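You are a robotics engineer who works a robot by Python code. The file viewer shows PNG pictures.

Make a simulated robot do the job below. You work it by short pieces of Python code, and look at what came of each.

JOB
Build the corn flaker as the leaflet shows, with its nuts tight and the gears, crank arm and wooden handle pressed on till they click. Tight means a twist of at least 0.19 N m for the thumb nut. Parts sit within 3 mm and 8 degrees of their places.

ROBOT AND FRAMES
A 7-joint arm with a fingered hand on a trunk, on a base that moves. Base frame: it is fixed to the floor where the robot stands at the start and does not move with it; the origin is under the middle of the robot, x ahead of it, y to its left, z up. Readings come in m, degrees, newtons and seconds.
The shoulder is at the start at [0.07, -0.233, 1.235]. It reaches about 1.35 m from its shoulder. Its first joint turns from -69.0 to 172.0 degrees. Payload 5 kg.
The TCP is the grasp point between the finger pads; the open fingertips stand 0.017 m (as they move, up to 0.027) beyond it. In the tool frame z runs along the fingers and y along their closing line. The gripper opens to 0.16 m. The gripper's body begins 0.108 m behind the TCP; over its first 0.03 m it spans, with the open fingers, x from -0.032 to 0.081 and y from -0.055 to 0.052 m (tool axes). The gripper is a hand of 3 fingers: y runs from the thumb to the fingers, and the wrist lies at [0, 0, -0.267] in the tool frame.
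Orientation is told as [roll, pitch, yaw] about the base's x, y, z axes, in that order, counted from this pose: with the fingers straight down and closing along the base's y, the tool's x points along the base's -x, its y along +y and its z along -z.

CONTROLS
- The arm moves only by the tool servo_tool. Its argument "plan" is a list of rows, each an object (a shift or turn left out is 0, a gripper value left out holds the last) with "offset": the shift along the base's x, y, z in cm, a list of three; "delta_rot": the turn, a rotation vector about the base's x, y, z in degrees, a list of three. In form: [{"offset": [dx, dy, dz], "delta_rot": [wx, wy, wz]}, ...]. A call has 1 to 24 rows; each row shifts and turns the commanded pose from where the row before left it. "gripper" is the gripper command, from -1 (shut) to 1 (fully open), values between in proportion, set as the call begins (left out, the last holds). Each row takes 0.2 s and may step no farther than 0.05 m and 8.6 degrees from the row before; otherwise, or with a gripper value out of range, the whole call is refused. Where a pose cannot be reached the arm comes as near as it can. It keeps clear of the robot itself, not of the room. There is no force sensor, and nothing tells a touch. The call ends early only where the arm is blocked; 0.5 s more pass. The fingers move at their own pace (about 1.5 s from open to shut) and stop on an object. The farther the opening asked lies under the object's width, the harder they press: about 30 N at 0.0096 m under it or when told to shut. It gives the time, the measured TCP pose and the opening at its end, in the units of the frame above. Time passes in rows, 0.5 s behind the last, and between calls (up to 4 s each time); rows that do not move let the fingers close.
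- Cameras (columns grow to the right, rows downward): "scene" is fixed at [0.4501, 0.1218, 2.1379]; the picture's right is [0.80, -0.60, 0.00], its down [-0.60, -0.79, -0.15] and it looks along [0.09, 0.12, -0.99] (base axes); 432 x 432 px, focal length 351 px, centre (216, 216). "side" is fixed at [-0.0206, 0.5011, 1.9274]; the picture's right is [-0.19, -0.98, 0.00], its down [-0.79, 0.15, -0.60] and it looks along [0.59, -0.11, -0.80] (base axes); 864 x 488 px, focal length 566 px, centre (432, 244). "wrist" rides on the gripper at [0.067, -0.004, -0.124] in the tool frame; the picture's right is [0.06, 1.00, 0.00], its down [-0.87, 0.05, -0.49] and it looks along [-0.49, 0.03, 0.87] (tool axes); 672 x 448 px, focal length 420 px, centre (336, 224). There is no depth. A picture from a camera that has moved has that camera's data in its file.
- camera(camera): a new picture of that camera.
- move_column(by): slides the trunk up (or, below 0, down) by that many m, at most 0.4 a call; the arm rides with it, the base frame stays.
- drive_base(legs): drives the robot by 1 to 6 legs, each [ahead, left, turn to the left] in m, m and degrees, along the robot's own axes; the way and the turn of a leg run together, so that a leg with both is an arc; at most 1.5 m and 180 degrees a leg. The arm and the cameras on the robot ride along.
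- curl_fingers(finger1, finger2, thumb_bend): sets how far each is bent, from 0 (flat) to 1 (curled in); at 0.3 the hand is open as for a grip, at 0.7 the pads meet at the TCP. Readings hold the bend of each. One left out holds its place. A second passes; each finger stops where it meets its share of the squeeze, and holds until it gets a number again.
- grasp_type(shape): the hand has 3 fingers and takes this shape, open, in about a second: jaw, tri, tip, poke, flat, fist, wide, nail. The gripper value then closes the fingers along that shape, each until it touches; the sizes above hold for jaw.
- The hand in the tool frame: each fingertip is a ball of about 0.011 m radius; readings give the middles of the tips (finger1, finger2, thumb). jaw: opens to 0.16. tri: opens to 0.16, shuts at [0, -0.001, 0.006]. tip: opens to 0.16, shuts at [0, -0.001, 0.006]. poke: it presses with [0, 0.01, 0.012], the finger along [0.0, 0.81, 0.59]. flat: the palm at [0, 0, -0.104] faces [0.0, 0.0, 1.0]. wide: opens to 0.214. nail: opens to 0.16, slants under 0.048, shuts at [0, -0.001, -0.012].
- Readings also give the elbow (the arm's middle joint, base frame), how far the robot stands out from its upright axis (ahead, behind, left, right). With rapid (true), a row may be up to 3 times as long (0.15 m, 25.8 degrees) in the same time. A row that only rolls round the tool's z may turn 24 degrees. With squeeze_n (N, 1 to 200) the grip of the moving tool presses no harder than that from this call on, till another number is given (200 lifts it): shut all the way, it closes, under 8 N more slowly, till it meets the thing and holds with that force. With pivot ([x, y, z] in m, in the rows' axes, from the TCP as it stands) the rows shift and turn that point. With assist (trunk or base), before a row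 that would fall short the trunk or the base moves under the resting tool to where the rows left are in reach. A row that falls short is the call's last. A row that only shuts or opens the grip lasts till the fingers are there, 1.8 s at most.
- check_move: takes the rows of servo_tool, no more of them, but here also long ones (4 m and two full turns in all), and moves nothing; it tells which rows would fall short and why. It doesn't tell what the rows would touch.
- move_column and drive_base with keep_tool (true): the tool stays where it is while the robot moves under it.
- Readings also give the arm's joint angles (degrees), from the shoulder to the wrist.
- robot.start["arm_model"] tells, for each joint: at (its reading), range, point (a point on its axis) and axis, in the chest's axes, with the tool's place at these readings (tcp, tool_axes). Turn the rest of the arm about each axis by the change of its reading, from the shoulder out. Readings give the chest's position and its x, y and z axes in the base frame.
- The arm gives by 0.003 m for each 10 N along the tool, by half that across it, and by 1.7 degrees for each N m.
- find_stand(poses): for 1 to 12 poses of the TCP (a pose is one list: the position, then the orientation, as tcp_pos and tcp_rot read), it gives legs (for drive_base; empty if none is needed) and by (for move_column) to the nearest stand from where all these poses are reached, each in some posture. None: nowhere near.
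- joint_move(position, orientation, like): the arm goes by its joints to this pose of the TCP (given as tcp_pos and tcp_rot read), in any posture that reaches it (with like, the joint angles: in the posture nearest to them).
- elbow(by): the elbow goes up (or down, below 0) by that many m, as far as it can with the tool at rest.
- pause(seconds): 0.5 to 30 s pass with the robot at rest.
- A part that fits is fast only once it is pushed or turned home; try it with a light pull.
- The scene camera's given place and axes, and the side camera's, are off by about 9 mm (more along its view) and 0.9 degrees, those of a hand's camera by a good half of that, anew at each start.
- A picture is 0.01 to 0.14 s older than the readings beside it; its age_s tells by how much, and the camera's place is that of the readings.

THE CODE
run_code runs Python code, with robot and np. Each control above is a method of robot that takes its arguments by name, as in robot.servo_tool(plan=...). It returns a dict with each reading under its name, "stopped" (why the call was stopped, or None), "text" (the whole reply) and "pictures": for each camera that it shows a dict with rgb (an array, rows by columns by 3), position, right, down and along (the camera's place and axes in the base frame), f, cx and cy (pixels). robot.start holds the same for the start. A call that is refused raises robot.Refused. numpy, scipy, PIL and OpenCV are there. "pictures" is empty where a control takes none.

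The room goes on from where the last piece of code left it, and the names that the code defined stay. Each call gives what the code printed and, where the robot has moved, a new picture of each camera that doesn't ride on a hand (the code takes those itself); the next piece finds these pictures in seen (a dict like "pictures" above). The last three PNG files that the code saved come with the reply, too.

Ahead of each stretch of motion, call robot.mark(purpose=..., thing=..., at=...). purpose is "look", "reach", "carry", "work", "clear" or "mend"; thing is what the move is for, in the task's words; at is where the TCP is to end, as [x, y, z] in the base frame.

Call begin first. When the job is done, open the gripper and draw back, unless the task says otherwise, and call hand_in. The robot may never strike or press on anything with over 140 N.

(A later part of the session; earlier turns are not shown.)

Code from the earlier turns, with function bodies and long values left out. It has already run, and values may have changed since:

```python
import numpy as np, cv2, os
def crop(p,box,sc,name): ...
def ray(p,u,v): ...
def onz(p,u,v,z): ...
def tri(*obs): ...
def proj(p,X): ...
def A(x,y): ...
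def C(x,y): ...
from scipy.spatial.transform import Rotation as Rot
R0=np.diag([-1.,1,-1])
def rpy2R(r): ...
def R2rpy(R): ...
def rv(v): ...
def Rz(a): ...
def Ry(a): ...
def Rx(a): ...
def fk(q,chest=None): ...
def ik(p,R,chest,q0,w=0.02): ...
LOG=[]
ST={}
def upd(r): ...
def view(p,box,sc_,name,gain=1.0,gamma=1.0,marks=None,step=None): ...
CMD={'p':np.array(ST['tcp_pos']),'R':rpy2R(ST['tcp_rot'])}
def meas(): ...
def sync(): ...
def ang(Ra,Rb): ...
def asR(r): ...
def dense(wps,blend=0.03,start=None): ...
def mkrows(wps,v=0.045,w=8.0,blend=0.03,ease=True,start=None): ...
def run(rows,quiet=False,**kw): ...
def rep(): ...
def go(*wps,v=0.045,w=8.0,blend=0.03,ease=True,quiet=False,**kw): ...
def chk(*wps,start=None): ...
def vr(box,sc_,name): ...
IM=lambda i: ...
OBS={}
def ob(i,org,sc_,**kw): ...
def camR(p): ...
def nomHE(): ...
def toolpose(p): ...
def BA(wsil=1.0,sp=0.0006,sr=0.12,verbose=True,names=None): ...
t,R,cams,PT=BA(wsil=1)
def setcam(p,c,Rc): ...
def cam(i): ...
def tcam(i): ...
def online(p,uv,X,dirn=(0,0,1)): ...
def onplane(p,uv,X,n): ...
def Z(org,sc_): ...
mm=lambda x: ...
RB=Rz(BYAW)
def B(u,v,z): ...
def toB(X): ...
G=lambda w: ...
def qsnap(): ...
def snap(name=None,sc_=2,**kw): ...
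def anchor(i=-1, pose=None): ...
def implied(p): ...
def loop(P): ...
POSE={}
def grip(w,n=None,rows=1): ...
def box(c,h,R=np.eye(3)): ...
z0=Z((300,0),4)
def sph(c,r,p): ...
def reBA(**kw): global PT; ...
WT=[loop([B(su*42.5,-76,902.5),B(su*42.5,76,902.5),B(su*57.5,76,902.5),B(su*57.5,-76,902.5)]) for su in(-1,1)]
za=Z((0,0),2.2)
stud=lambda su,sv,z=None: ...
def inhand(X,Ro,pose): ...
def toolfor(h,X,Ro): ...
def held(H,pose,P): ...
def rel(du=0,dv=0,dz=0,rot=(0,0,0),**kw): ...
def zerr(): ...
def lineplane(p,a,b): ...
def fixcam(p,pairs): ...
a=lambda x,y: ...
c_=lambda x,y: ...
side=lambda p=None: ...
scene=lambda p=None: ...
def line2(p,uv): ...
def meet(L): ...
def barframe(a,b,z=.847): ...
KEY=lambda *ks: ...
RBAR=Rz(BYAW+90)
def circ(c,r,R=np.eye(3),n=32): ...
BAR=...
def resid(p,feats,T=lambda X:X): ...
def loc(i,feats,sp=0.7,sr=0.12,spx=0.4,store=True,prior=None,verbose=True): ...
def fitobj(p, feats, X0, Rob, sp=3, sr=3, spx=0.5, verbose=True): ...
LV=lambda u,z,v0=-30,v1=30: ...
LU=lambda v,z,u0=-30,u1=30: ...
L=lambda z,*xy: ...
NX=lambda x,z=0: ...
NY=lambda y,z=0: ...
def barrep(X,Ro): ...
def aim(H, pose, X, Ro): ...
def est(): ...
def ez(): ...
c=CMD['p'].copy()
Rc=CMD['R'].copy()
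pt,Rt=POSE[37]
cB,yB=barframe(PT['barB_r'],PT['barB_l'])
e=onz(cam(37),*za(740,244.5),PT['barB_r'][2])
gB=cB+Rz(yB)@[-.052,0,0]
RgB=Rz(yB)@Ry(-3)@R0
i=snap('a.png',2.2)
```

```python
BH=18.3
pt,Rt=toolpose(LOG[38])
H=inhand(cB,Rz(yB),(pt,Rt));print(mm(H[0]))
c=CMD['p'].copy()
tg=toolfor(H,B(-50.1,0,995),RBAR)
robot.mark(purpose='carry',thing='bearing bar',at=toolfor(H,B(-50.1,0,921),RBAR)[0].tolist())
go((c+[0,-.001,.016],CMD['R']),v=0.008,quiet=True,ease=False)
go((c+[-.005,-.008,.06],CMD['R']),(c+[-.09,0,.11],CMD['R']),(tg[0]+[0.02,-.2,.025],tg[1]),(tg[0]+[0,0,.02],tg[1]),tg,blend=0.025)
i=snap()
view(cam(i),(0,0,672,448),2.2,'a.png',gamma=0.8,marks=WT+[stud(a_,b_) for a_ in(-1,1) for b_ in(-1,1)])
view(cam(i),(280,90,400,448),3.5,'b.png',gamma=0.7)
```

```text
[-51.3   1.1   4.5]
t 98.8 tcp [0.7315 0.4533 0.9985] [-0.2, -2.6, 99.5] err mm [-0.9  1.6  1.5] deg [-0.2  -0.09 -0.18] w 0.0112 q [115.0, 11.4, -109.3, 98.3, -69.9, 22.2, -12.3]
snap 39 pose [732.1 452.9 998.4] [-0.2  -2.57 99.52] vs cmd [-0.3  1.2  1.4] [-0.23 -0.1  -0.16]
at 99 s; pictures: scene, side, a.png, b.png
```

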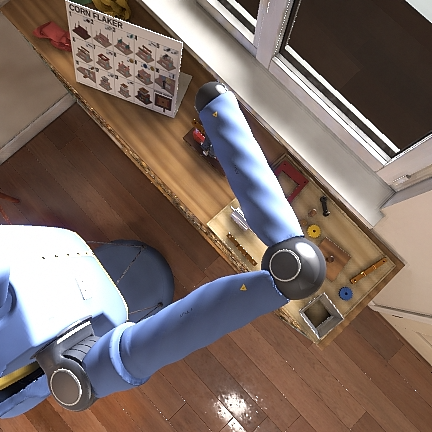

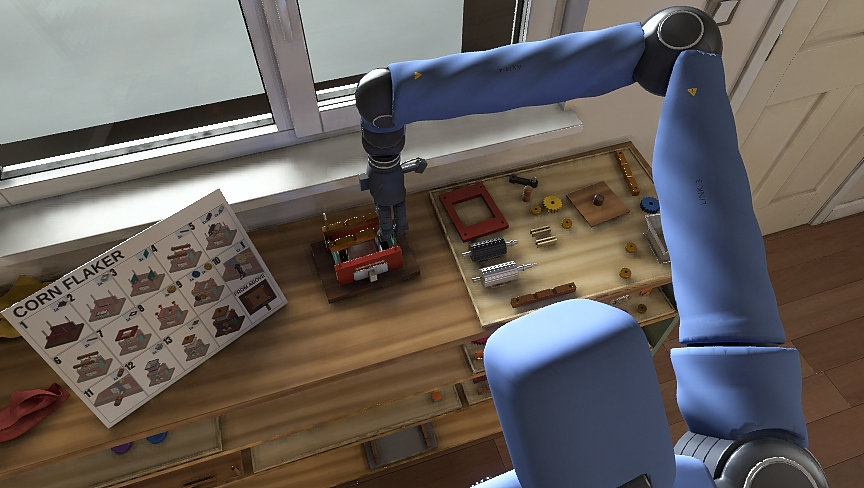

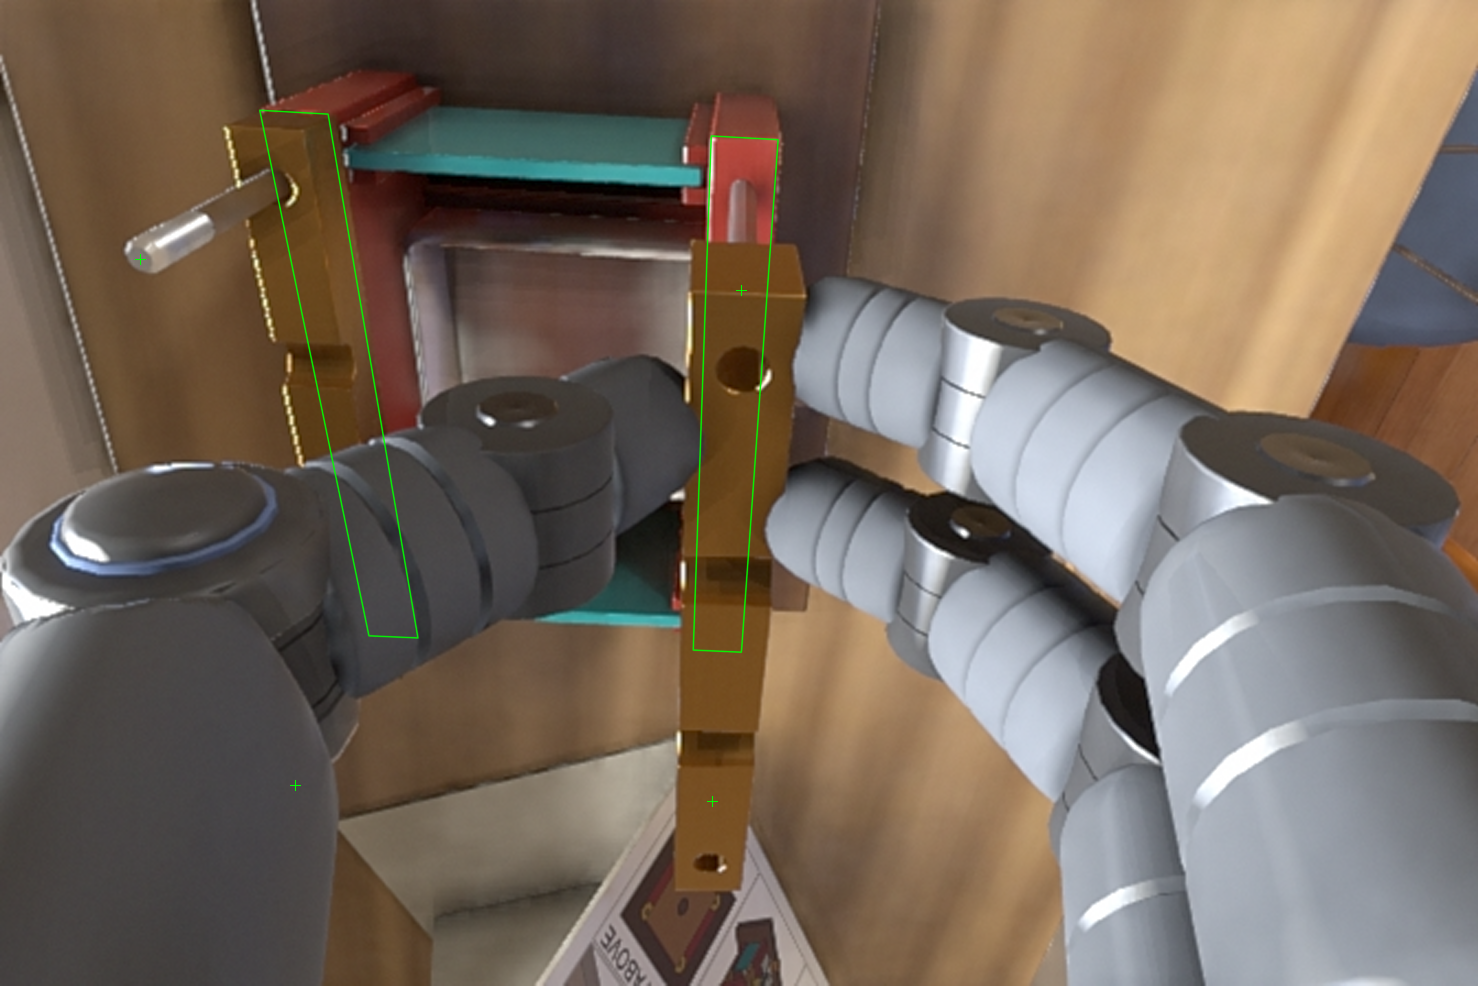

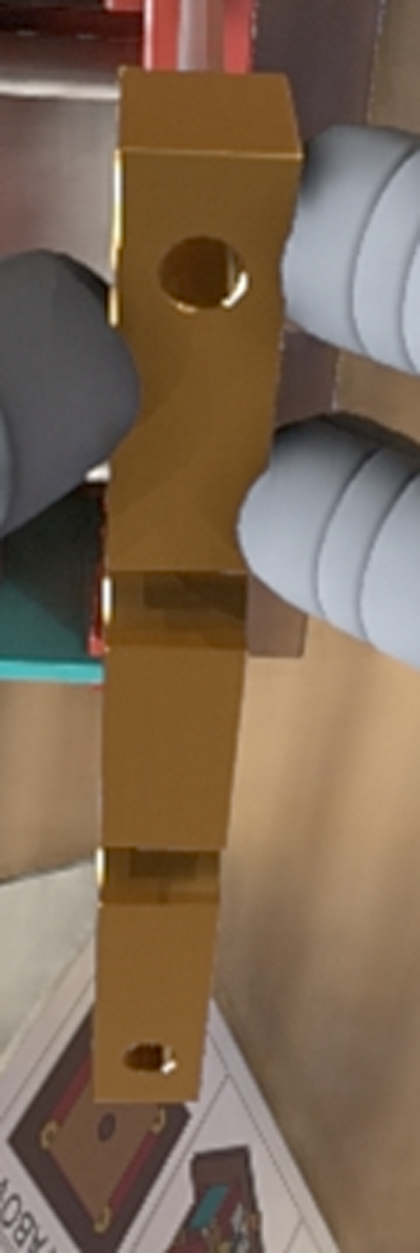

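```python
zc=Z((280,90),3.5)
pt,Rt=loc(39,[(stud(1,-1),za(142,256)),(B(-42.4,-76,902.5),za(711,137)),(B(-57.6,-76,902.5),za(779,139)),(B(-50.1,-64.4,902.5),za(742,190))])
def fitbar(i,feats,H,sp=(2,2,2),sr=(5,5,2)):
    pt,Rt=POSE[i];Xb,Rb=fitobj(cam(i),feats,pt+Rt@H[0],Rt@H[1],sp=np.array(sp),sr=np.array(sr));barrep(Xb,Rb);return inhand(Xb,Rb,(pt,Rt))
def barrep(X,Ro): print('holes top',[toB(X+Ro@[x,0,0]).tolist() for x in(-.0644,.0644)],'bottom',[toB(X+Ro@[x,0,-BH/1000]).tolist() for x in(-.0644,.0644)],'rot',np.round(Rot.from_matrix(RB.T@Ro@Rz(-90)).as_rotvec(degrees=True),2))
H0=H
H=fitbar(39,[((64.4,0,0),zc(151,1057)),((-64.4,0,0),zc(204,274)),((76.7,-7.85,0),zc(93,1100)),((76.7,7.85,0),zc(197,1101)),((-76.7,-7.85,0),zc(115,151)),((-76.7,7.85,0),zc(304,156)),((-76.7,-7.85,-BH),zc(119,69)),((-76.7,7.85,-BH),zc(288,73)),(NX(-28.6),L(zc,(120,570),(240,571))),(NX(-17),L(zc,(120,646),(240,647))),(NX(17),L(zc,(110,847),(215,848))),(NX(28.6),L(zc,(110,903),(215,903)))],H)
print(mm(H[0]),[mm((np.array(t_)-H[0])@H[1]) for t_ in ST['fingertips']])
print('back bar top',online(cam(39),za(223,126),B(57.8,-76.7,920)),toB(online(cam(39),za(223,126),B(57.8,-76.7,920))[0]))
```

```text
loc 39 corr [-0.06  0.07  0.6  -0.06 -0.04  0.09] res [-0.1  0.3  0.  -0.7 -0.2  0.2  0.2  0.1]
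fit corr [ 1.1   0.34 -5.37 -2.65  4.99 -0.02] res [-0.5 -0.4 -0.3  0.7  0.2  0.4  0.4  0.   1.7 -0.6 -0.6 -0.1  0.8 -0.8 -1.1  0.   0.1 -0.3 -0.8 -1.   0.5  0.5  0.1 -0.1]
holes top [[-50.7, -61.7, 997.3], [-50.2, 66.5, 985.4]] bottom [[-49.9, -63.4, 979.1], [-49.4, 64.8, 967.2]] rot [-5.3  -2.73 -0.09]
[-52.1   1.5   9.9] [array([-66.8,  14.8,  -4.6]), array([-37.6,  15.3,  -0.1]), array([-52.4, -15.9,  -1.4])]
back bar top (array([0.8424, 0.4457, 0.9205]), 1.07) [ 57.8 -76.7 920.5]
at 99 s; pictures: none, as the robot has not moved
```

```python
anchor(pose=(pt,Rt))
Rt1=RBAR@Ry(2.3)
far=B(-50.1,64.4,966.5)
go(toolfor(H,far-Rt1@[.0644,0,-BH/1000],Rt1),v=0.004,w=2,ease=False)
i=snap()
view(cam(i),(0,0,672,448),2.2,'a.png',gamma=0.8,marks=WT+[stud(a_,b_) for a_ in(-1,1) for b_ in(-1,1)])
view(cam(i),(280,90,400,448),3.5,'b.png',gamma=0.7)
```

```text
t 99.8 tcp [0.7332 0.4508 0.9898] [2.4, -5.4, 99.4] err mm [ 0.1 -0.4 -2.4] deg [-0.05 -0.15 -0.07] w 0.0112 q [113.4, 12.7, -109.0, 96.9, -68.8, 24.5, -14.1]
snap 40 pose [734.5 451.3 989.8] [ 2.44 -5.4  99.39] vs cmd [ 1.4  0.1 -2.4] [-0.06 -0.11 -0.07]
at 100 s; pictures: scene, side, a.png, b.png
```

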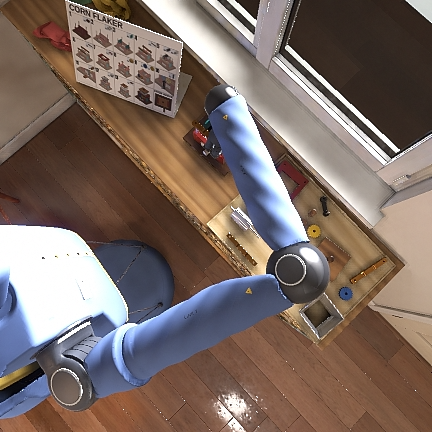

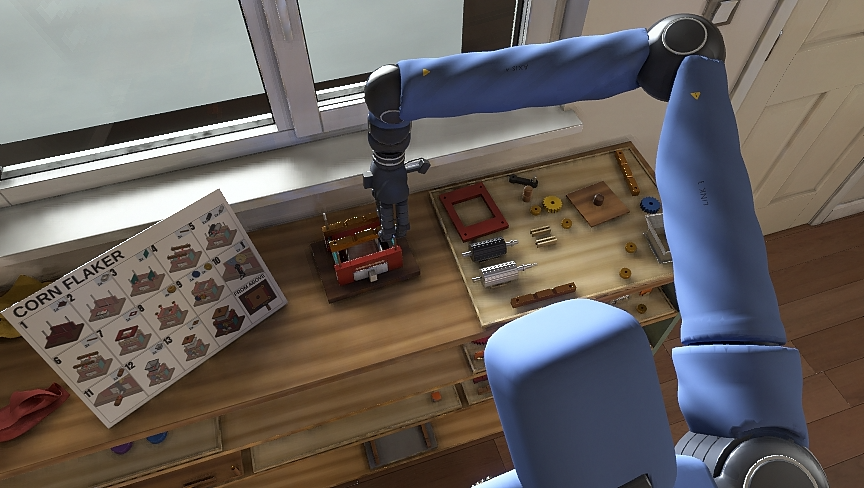

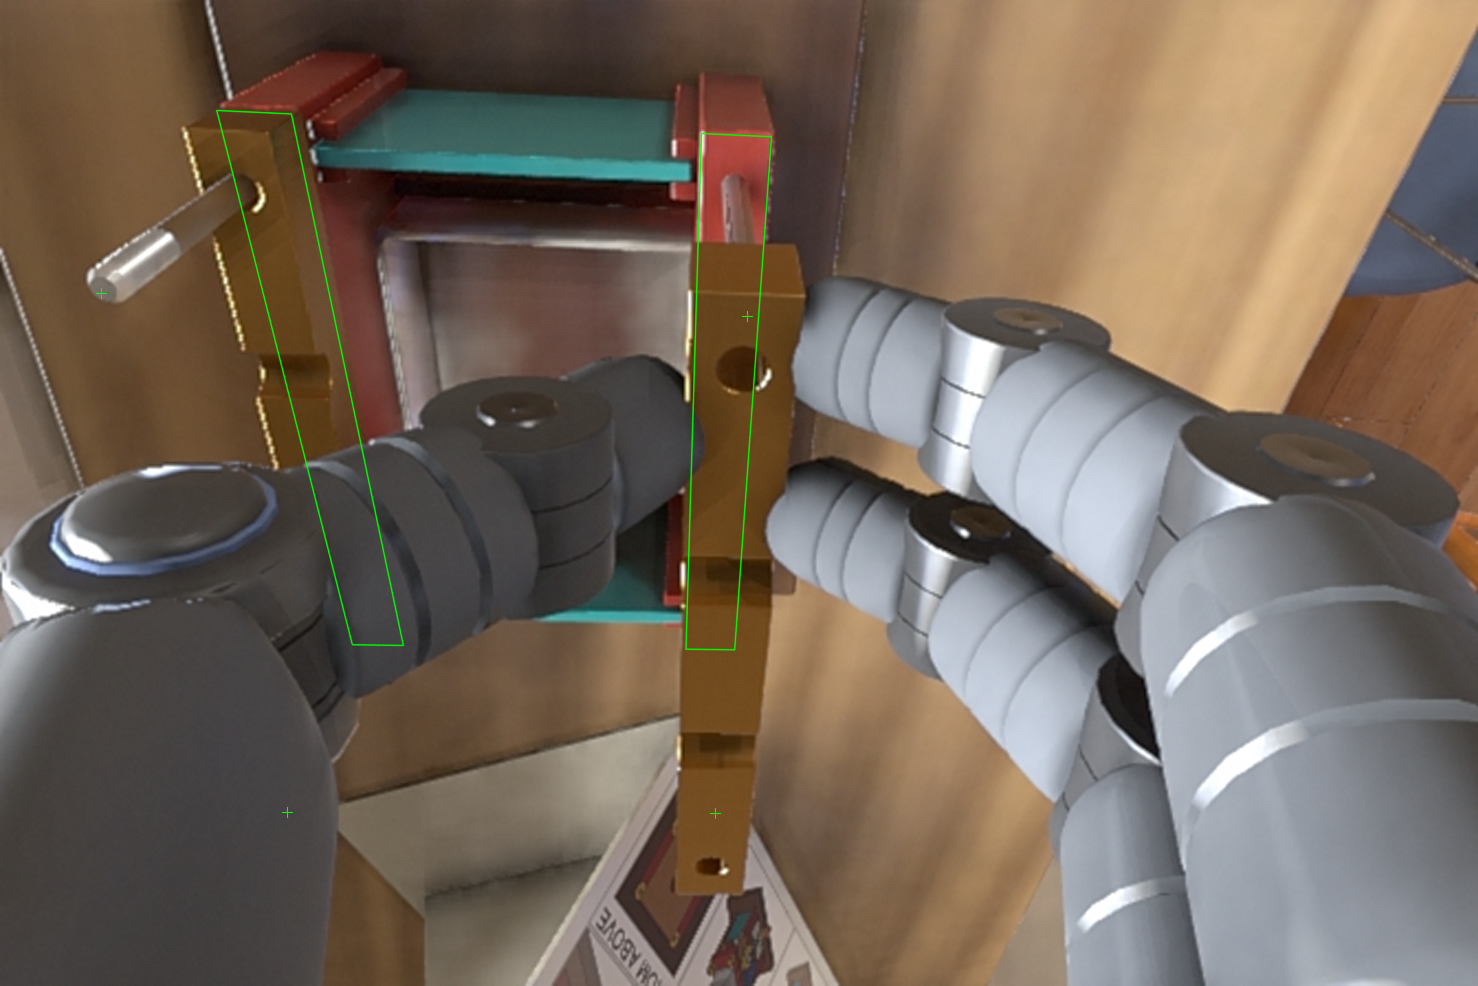

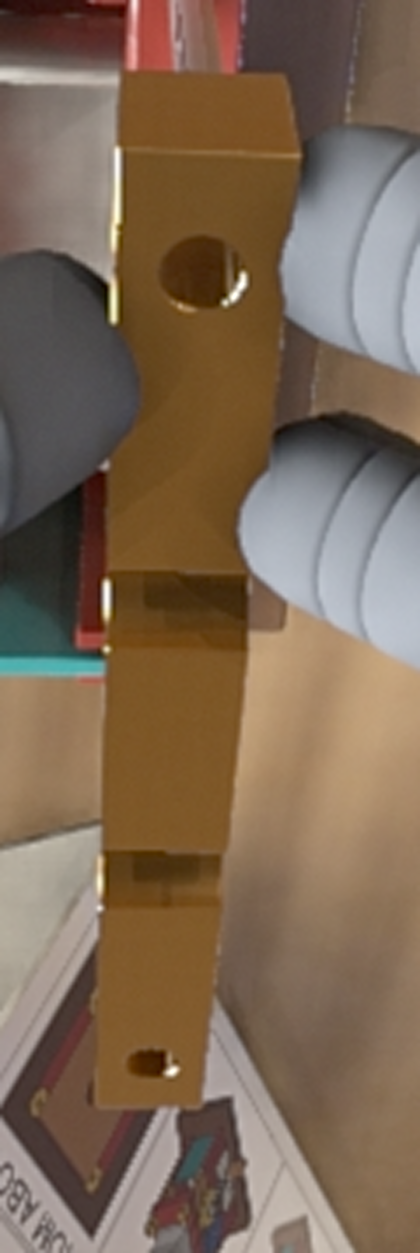

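```python
pt,Rt=loc(40,[(stud(1,-1),za(103,290)),(B(-42.4,-76,902.5),za(700,131)),(B(-57.6,-76,902.5),za(773,133)),(B(-50.1,-64.4,902.5),za(734,186))])
H=fitbar(40,[((64.4,0,0),zc(154,1062)),((-64.4,0,0),zc(204,274)),((76.7,-7.85,0),zc(97,1106)),((76.7,7.85,0),zc(202,1107)),((-76.7,-7.85,0),zc(114,150)),((-76.7,7.85,0),zc(303,156)),((-76.7,-7.85,-BH),zc(119,71)),((-76.7,7.85,-BH),zc(287,74)),(NX(-28.6),L(zc,(120,572),(240,573))),(NX(-17),L(zc,(120,648),(240,649))),(NX(17),L(zc,(110,851),(215,852))),(NX(28.6),L(zc,(110,907),(215,908)))],H,sp=(1,1,1),sr=(2,2,1))
print(aim(H,(pt,Rt),B(-50.1,0,984),RBAR))
```

```text
loc 40 corr [-0.01  0.44  0.68  0.04  0.03 -0.06] res [-0.1 -0.   0.5 -0.3 -0.5  0.2  0.1  0.3]
fit corr [ 0.1   0.27  0.35  0.21 -0.42  0.25] res [-0.3 -0.2 -0.3  0.8  0.1  0.5  0.2  0.1  1.7 -0.3 -0.6 -0.2  0.7 -0.8 -0.9  0.1  0.2 -0.2 -0.8 -1.1  0.6  0.7  0.1  0.2]
holes top [[-48.7, -63.2, 988.1], [-48.9, 65.6, 983.8]] bottom [[-48.7, -63.8, 969.8], [-49.0, 64.9, 965.5]] rot [-1.91  0.15  0.12]
(array([-1.417 , -1.3101, -3.7521]), array([ 1.9137, -0.1455, -0.1167]))
at 100 s; pictures: none, as the robot has not moved
```

```python
anchor(pose=(pt,Rt))
rel(-1.3,-0.5,0,quiet=True)
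rel(0,-0.5,-8,rot=(1.8,0,0),v=0.003,ease=False);print(ez())
i=snap()
view(cam(i),(280,30,400,448),3,'b.png',gamma=0.7,marks=[held(H,toolpose(LOG[i]),P) for P in BAR[1:]])
```

```text
t 101.2 tcp [0.7331 0.4521 0.9817] [2.5, -7.5, 99.5] err mm [-0.3  1.6 -0.8] deg [0.25 0.05 0.17] w 0.0112 q [112.2, 14.1, -108.5, 97.7, -67.4, 23.7, -14.0]
-0.49560803017101307
snap 42 pose [733.9 451.4 982. ] [ 2.48 -7.47 99.44] vs cmd [ 0.6  0.8 -0.5] [0.22 0.03 0.1 ]
at 101 s; pictures: scene, side, b.png
```

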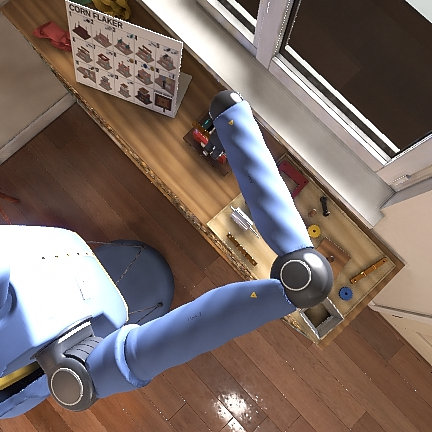

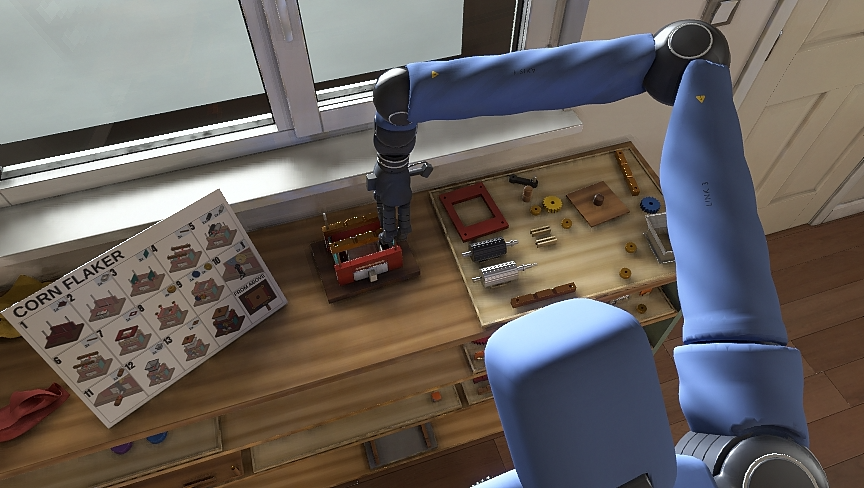

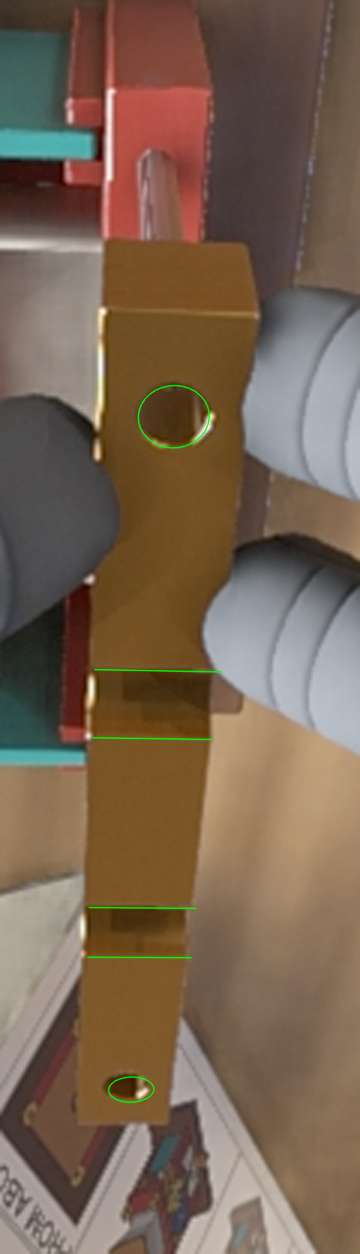

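```python
rel(0,0,-59,v=0.014)
i=snap('a.png',gamma=0.8)
z1=Z((230,40),6)
Sf=tri((cam(1),*z1(74,302)),(cam(5),730/2,136/2),(cam(0),*z0(980,201)));Df=tri((cam(1),*z1(283,835)),(cam(14),*za(676,541)),(cam(23),*za(802,591)),(cam(0),*z0(1000,572)))
Sb=tri((cam(1),*z1(1345,257)),(cam(4),281/2,610/2));Db=tri((cam(1),*z1(1289,803)),(cam(4),423/2,653/2),(cam(2),112/2,208/2))
print(Sf,Sb,Df,Db,sep='\n')
for nm,f_,b_,xs in[('silver',Sf[0],Sb[0],[(190,298),(332,292),(366,291),(514,287),(1195,262)]),('dark',Df[0],Db[0],[(382,830),(412,829),(546,826),(1152,807)])]:
    ax=(b_-f_)/np.linalg.norm(b_-f_);print(nm,'len',np.linalg.norm(b_-f_),'yaw',np.degrees(np.arctan2(ax[1],ax[0])),[round((online(cam(1),z1(*xy),f_,ax)[0]-f_)@ax*1000,1) for xy in xs])
    print(' radii',[online(cam(1),z1(*xy),f_,ax)[1] for xy in ([(850,87),(850,455),(440,251),(440,327),(348,229),(352,357),(130,277),(130,325)] if nm=='silver' else [(850,664),(850,974),(480,794),(480,864)])])
```

```text
t 102.7 tcp [0.7327 0.4508 0.9213] [2.5, -7.5, 99.5] err mm [-0.7  0.3 -2.2] deg [0.25 0.05 0.17] w 0.0112 q [108.5, 13.8, -110.7, 97.9, -64.7, 19.7, -13.9]
snap 43 pose [733.6 450.7 922.1] [ 2.49 -7.53 99.46] vs cmd [ 0.2  0.2 -1.4] [0.28 0.04 0.13]
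(array([0.6682, 0.1209, 0.8513]), [0.0002, 0.0006, 0.0005])
(array([0.652 , 0.2785, 0.8524]), [0.0001, 0.0001])
(array([0.7392, 0.1473, 0.8515]), [0.0006, 0.0003, 0.0006, 0.0007])
(array([0.7242, 0.2853, 0.8526]), [0.0005, 0.0006, 0.0007])
silver len 0.15835723428697937 yaw 95.8499778552284 [np.float64(14.4), np.float64(32.2), np.float64(36.5), np.float64(55.0), np.float64(139.8)]
 radii [21.64, 21.82, 4.49, 4.54, 7.46, 7.77, 2.75, 2.97]
dark len 0.13890102425166248 yaw 96.22329501857597 [np.float64(13.3), np.float64(17.5), np.float64(36.2), np.float64(120.2)]
 radii [20.79, 21.87, 4.96, 4.72]
at 103 s; pictures: scene, side, a.png
```

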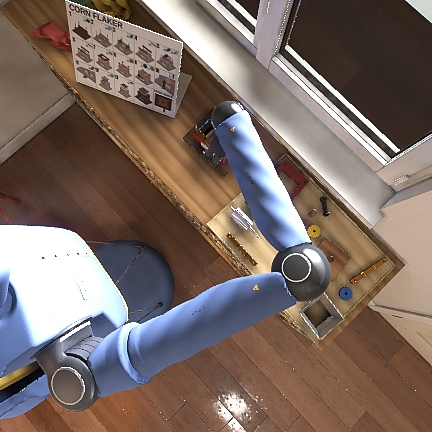

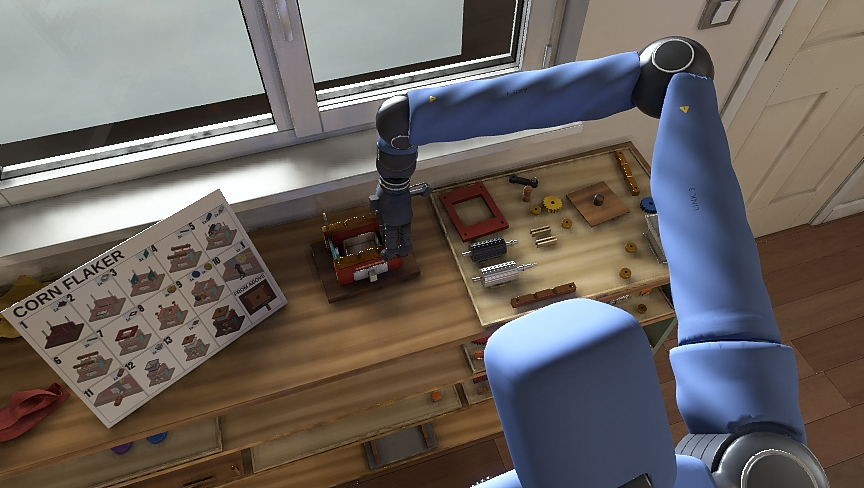

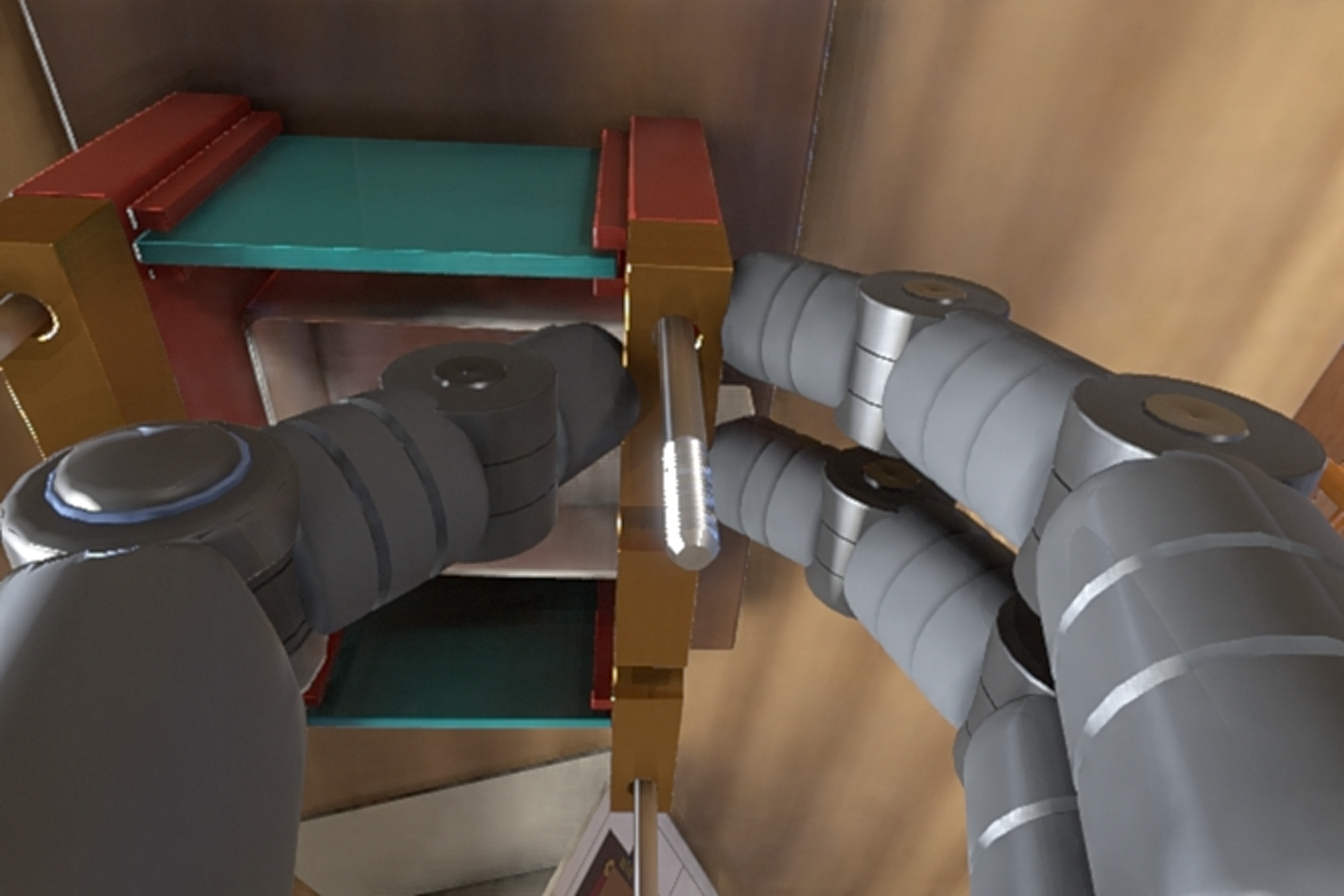

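```python
robot.mark(purpose='clear',thing='bearing bar',at=B(-50,-70,1000).tolist())
grip(.026)
i=snap();anchor(i)
c=CMD['p'].copy();Rc=CMD['R'].copy()
go((c+[0,0,.07],RB@Rz(90)@R0),(c+[0,-.04,.085],RB@Rz(95)@R0),quiet=True,ease=False,blend=0.015)
cD=np.array([.7309,.2236,.852]);yD=96.2;cS=np.array([.6584,.21615,.8518]);yS=95.85
RgD=Rz(yD+90)@Rx(-1.7)@R0;gD=cD+[0,0,.0203]
robot.mark(purpose='reach',thing='dark roller',at=gD.tolist())
go((gD+[0,.03,.10],Rz(-25)@RgD),(gD+[0,0,.035],RgD),gripper=G(.091))
i=snap()
def rollermodel(long=False):
    Rq=Ry(90)
    P=[circ([x,0,0],r,Rq) for x,r in[(-.0397,.0217),(.0397,.0217),(-.0593,.0076),(-.0635,.0076),(.0624,.0046),(-.0768 if not long else -.0813,.0046)]]
    P+=[np.array([[-.0397,y,z],[.0397,y,z]]) for y,z in[(-.0217,0),(.0217,0),(0,.0217)]]
    if long: P.append(circ([-.09575,0,0],.0029,Rq))
    return P
put=lambda P,X,Ro:[X+a_@Ro.T for a_ in P]
view(cam(i),(0,0,672,448),2.2,'a.png',gamma=0.8,marks=put(rollermodel(),cD,Rz(yD))+put(rollermodel(1),cS,Rz(yS))+KEY('plNL','plNR'))
```

```text
t 104.1 tcp [0.7324 0.4495 0.9223] [2.5, -7.6, 99.4] err mm [-1.  -1.  -1.2] deg [0.35 0.07 0.07] w 0.0259 q [108.5, 13.9, -110.6, 98.0, -64.6, 19.7, -14.0]
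tips [[14.9, 23.0, 6.1], [-15.2, 22.9, 6.5], [0.3, -25.8, 5.0]] [0.64, 0.64, 0.63]
snap 44 pose [733.2 448.8 922.3] [ 2.46 -7.65 99.36] vs cmd [-0.1 -1.7 -1.2] [0.4  0.04 0.03]
t 109.5 tcp [0.7308 0.2248 0.9075] [-1.7, 0.0, -174.2] err mm [-0.1  1.2  0.2] deg [-0.   0.  -0.4] w 0.0905 q [118.0, 28.3, -126.2, 109.6, -59.9, 16.3, -107.8]
snap 45 pose [731.5 225.5 907.9] [  -1.69   -0.   -174.18] vs cmd [0.6 1.9 0.6] [-0.01  0.   -0.38]
at 109 s; pictures: scene, side, a.png
```

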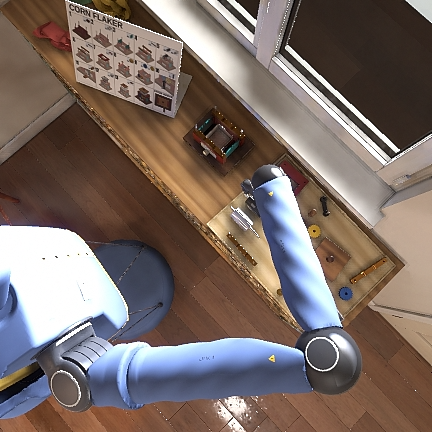

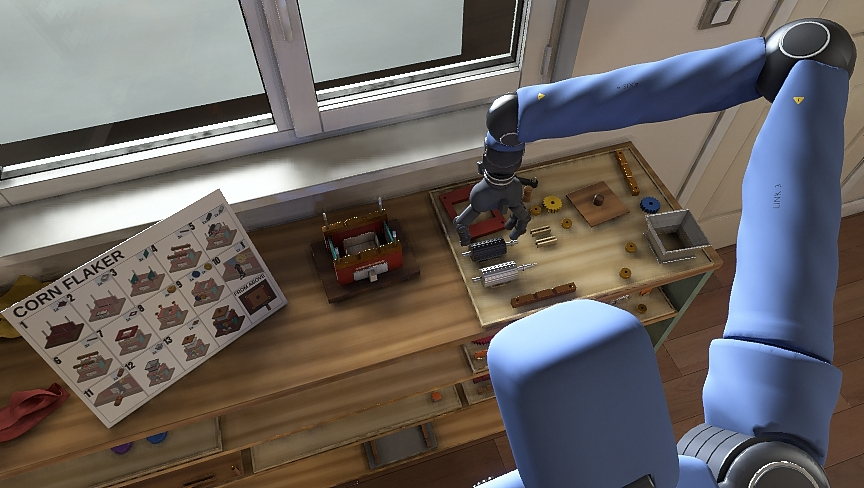

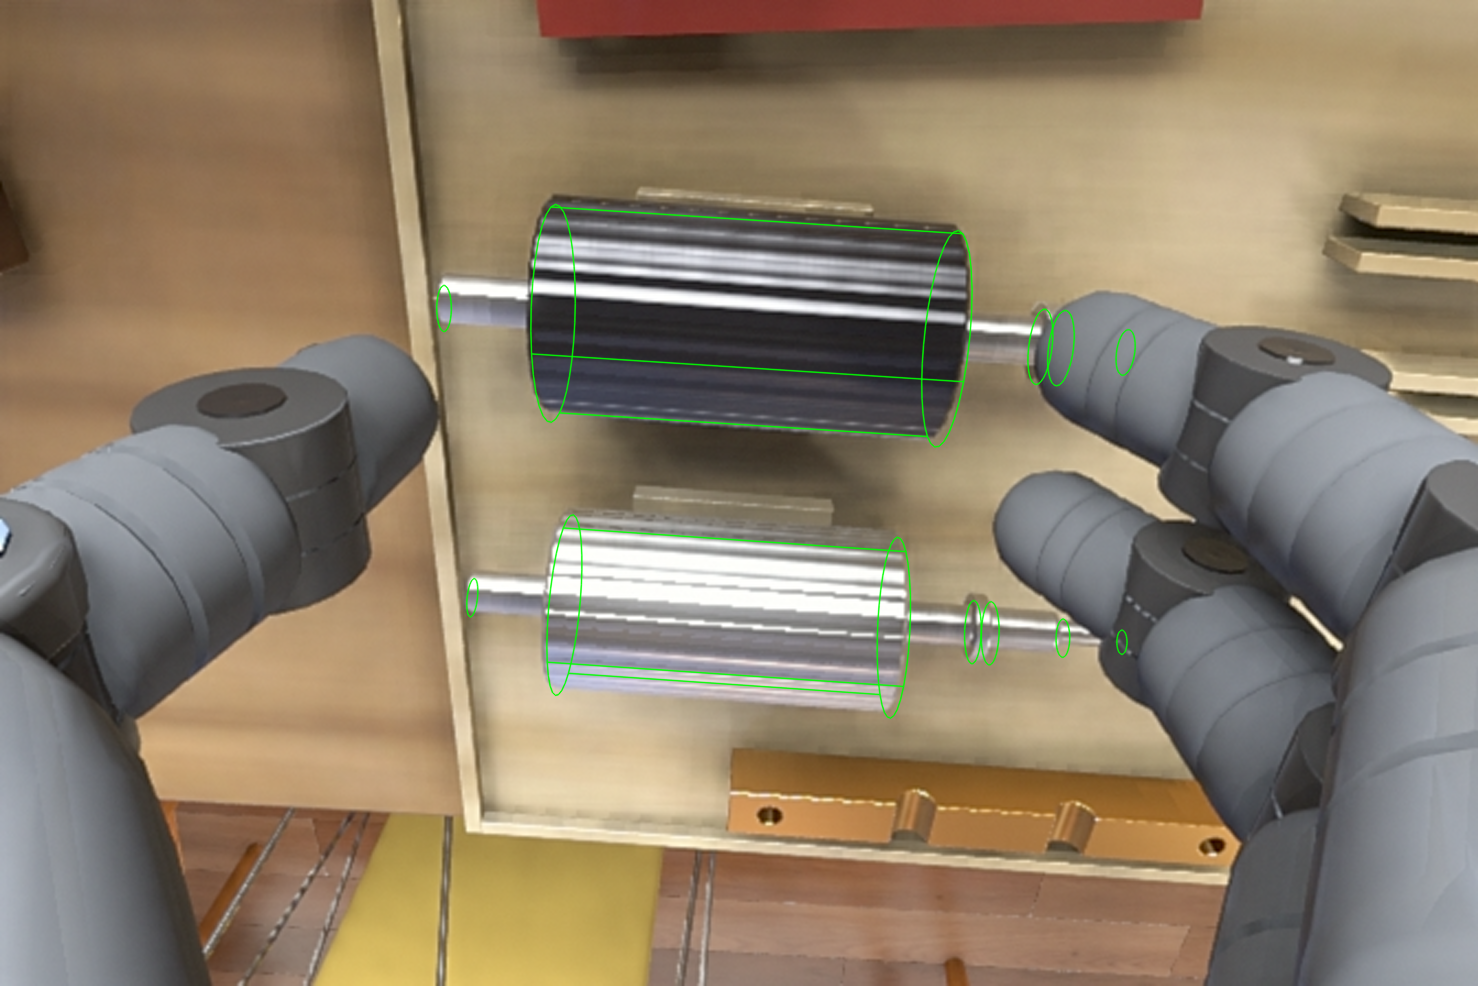

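```python
axD=Rz(yD)[:,0];axS=Rz(yS)[:,0]
cD[2]=cS[2]=.8513
pt,Rt=loc(45,[(PT['barF_r'],za(1211,847)),([cD,cD+axD*.03],L(za,(480,301),(1000,340))),([cS,cS+axS*.03],L(za,(510,595),(940,624)))])
PT['barF_l']=onz(cam(45),*za(769,816),.8468);print(mm(PT['barF_l']),mm(PT['barF_r']))
anchor(pose=(pt,Rt))
gD=cD+[0,0,.0203]
go((gD,RgD),v=0.015)
grip(0,35,rows=2)
i=snap()
view(cam(i),(0,0,672,448),2.2,'a.png',gamma=0.8,marks=put(rollermodel(),cD,Rz(yD)))
```

```text
loc 45 corr [-1.1  -0.66  0.1   0.03 -0.02  0.29] res [ 0.1 -0.3  0.9 -0.4 -0.4  0.7]
[585.4 191.8 846.8] [598.5  64.6 846.4]
t 110.6 tcp [0.7325 0.225  0.8727] [-1.7, 0.1, -173.9] err mm [1.6 1.4 1.1] deg [ 0.01 -0.1  -0.1 ] w 0.0905 q [115.3, 28.1, -126.9, 109.1, -58.6, 13.6, -108.6]
t 112.2 tcp [0.7325 0.2252 0.8725] [-1.6, 0.1, -173.9] err mm [1.6 1.6 0.9] deg [-0.09 -0.11 -0.1 ] w 0.0743 q [115.3, 28.1, -126.9, 109.1, -58.6, 13.5, -108.5]
tips [[14.8, 49.1, 5.2], [-14.7, 48.7, 6.5], [0.3, -48.4, 5.1]] [0.51, 0.51, 0.52]
snap 46 pose [733.1 225.1 872.9] [  -1.64    0.14 -173.88] vs cmd [2.2 1.5 1.3] [-0.04 -0.15 -0.08]
at 112 s; pictures: scene, side, a.png
```

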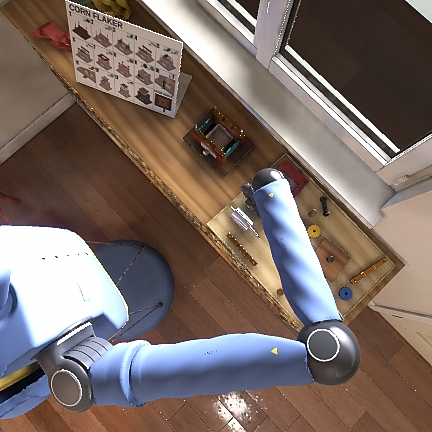

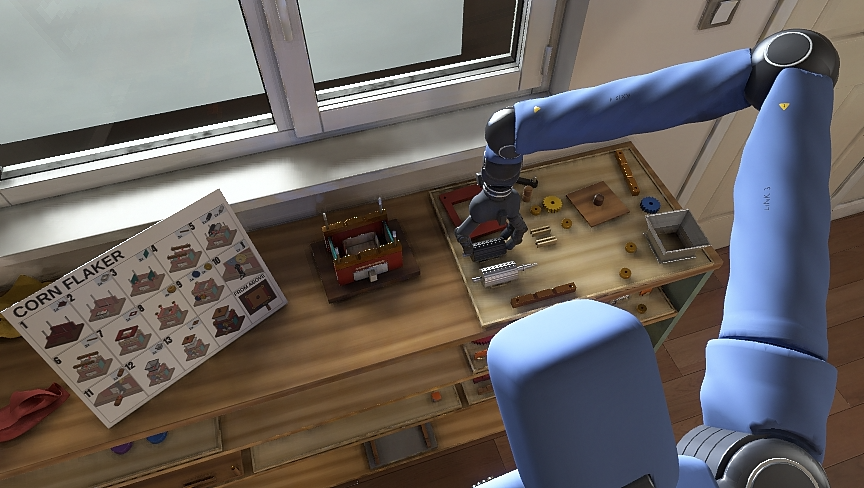

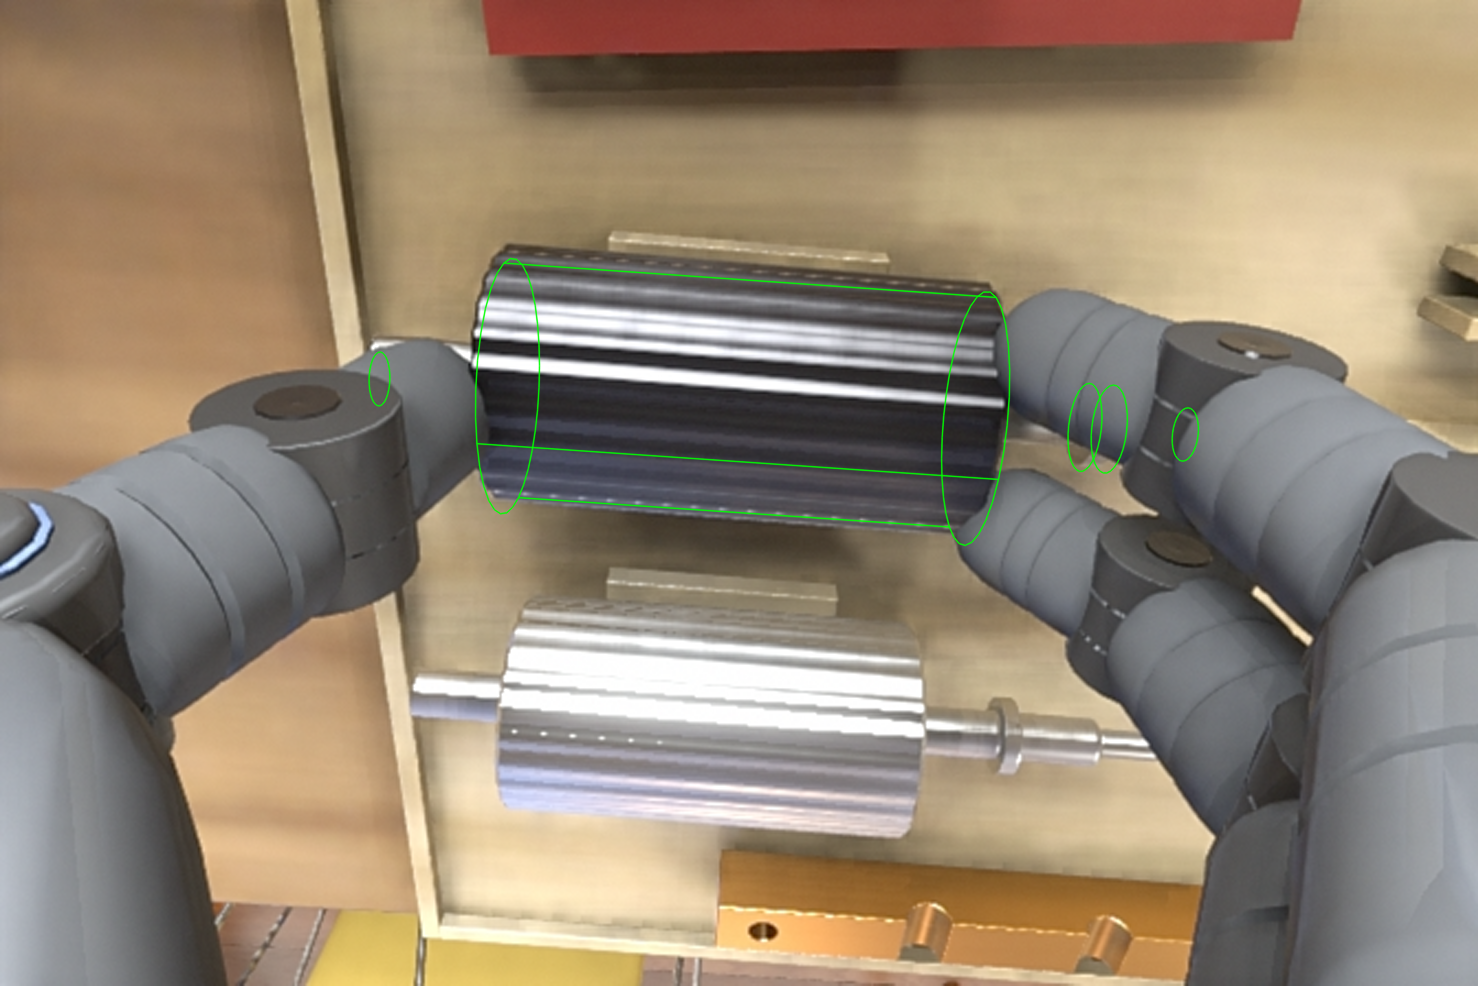

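```python
pt,Rt=loc(46,[(PT['barF_l'],za(762,931)),([cS,cS+axS*.03],L(za,(455,696),(960,733))),(cS+axS*.0624,za(413,694))],sp=1.0)
H=inhand(cD,Rz(yD),(pt,Rt));print(mm(H[0]))
anchor(pose=(pt,Rt));c=CMD['p'].copy()
robot.mark(purpose='carry',thing='dark roller',at=toolfor(H,B(0,23,921),RB)[0].tolist())
go((c+[0,0,.02],CMD['R']),v=0.007,ease=False)
i=snap()
view(cam(i),(0,0,672,448),2.2,'a.png',gamma=0.8,marks=[held(H,toolpose(LOG[i]),P) for P in rollermodel()])
```

```text
loc 46 corr [-1.6  -1.61 -0.22  0.01 -0.04  0.04] res [-0.  -0.2  0.3  0.1  0.1 -0.1]
[-0.7  0.4 21.4]
t 113.2 tcp [0.731  0.224  0.8916] [-1.7, 0.1, -173.9] err mm [-0.5  0.6 -1.1] deg [ 0.04  0.09 -0.06] w 0.0743 q [116.6, 28.4, -126.1, 109.5, -59.6, 14.8, -108.4]
snap 47 pose [731.6 224.4 892.1] [  -1.71    0.04 -173.85] vs cmd [ 0.   0.9 -0.6] [ 0.04  0.15 -0.01]
at 113 s; pictures: scene, side, a.png
```

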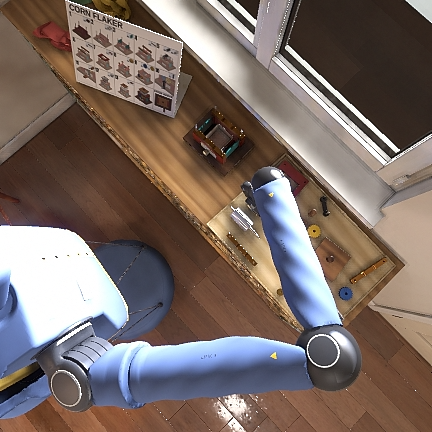

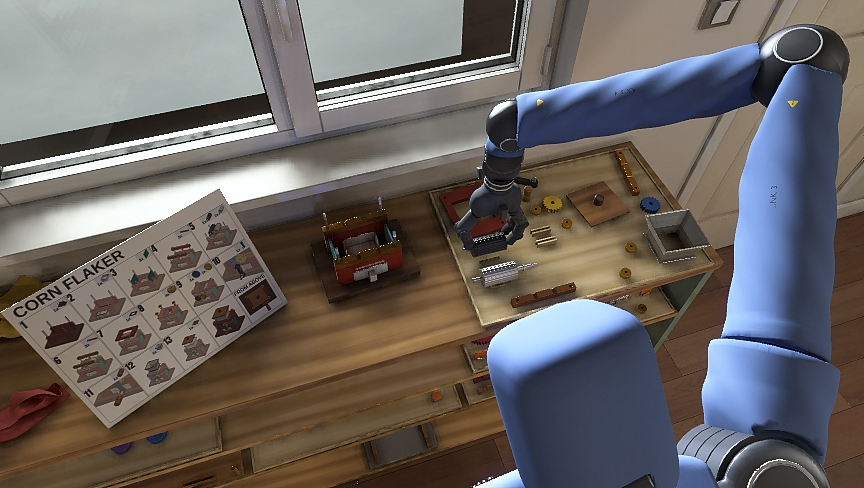

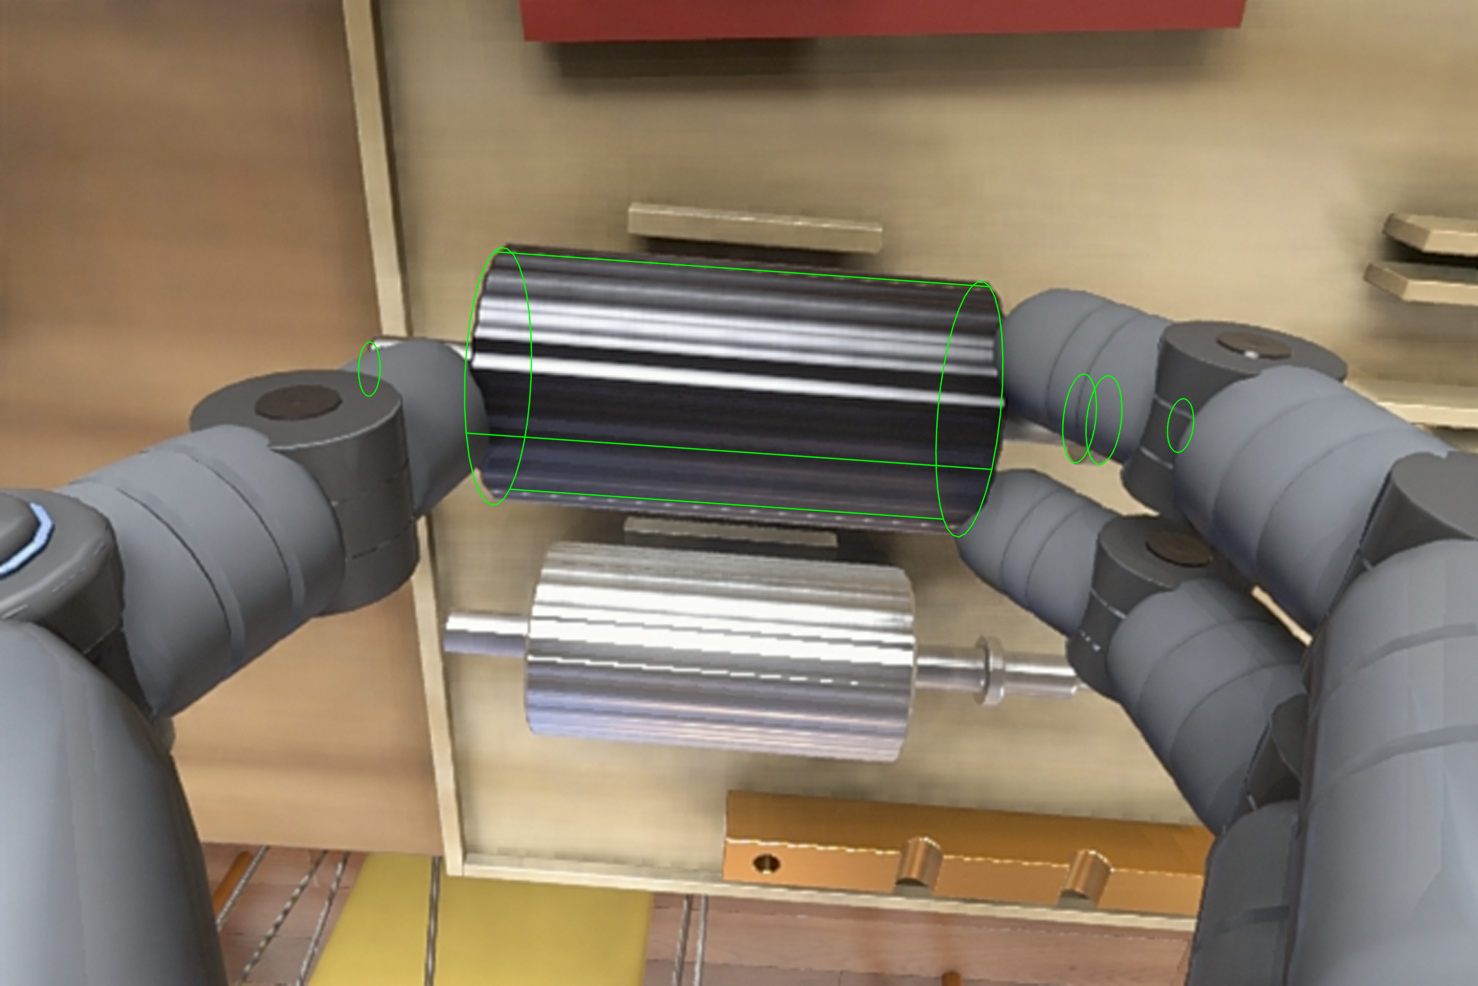

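```python
tg=toolfor(H,B(-0.4,23,950),RB)
c=CMD['p'].copy()
go((c+[0,.01,.11],Rz(-15)@CMD['R']),(tg[0]+[0,-.07,.06],Rz(8)@tg[1]),(tg[0]+[0,0,.055],tg[1]),tg,blend=0.025)
i=snap()
BT=920.8
LB=[P for su in(-1,1) for P in put(BAR,B(su*50.1,0,BT),RBAR)]
view(cam(i),(0,0,672,448),2.2,'a.png',gamma=0.8,marks=LB)
```

```text
t 117.4 tcp [0.7688 0.5347 0.9707] [-1.7, 0.2, 100.3] err mm [ 1.4  1.7 -0.7] deg [-0.01 -0.05  0.2 ] w 0.0743 q [113.4, 0.8, -111.8, 86.8, -69.6, 22.5, -14.2]
snap 48 pose [769.2 534.6 970.8] [ -1.73   0.17 100.24] vs cmd [ 1.7  1.6 -0.5] [ 0.02 -0.07  0.14]
at 117 s; pictures: scene, side, a.png
```

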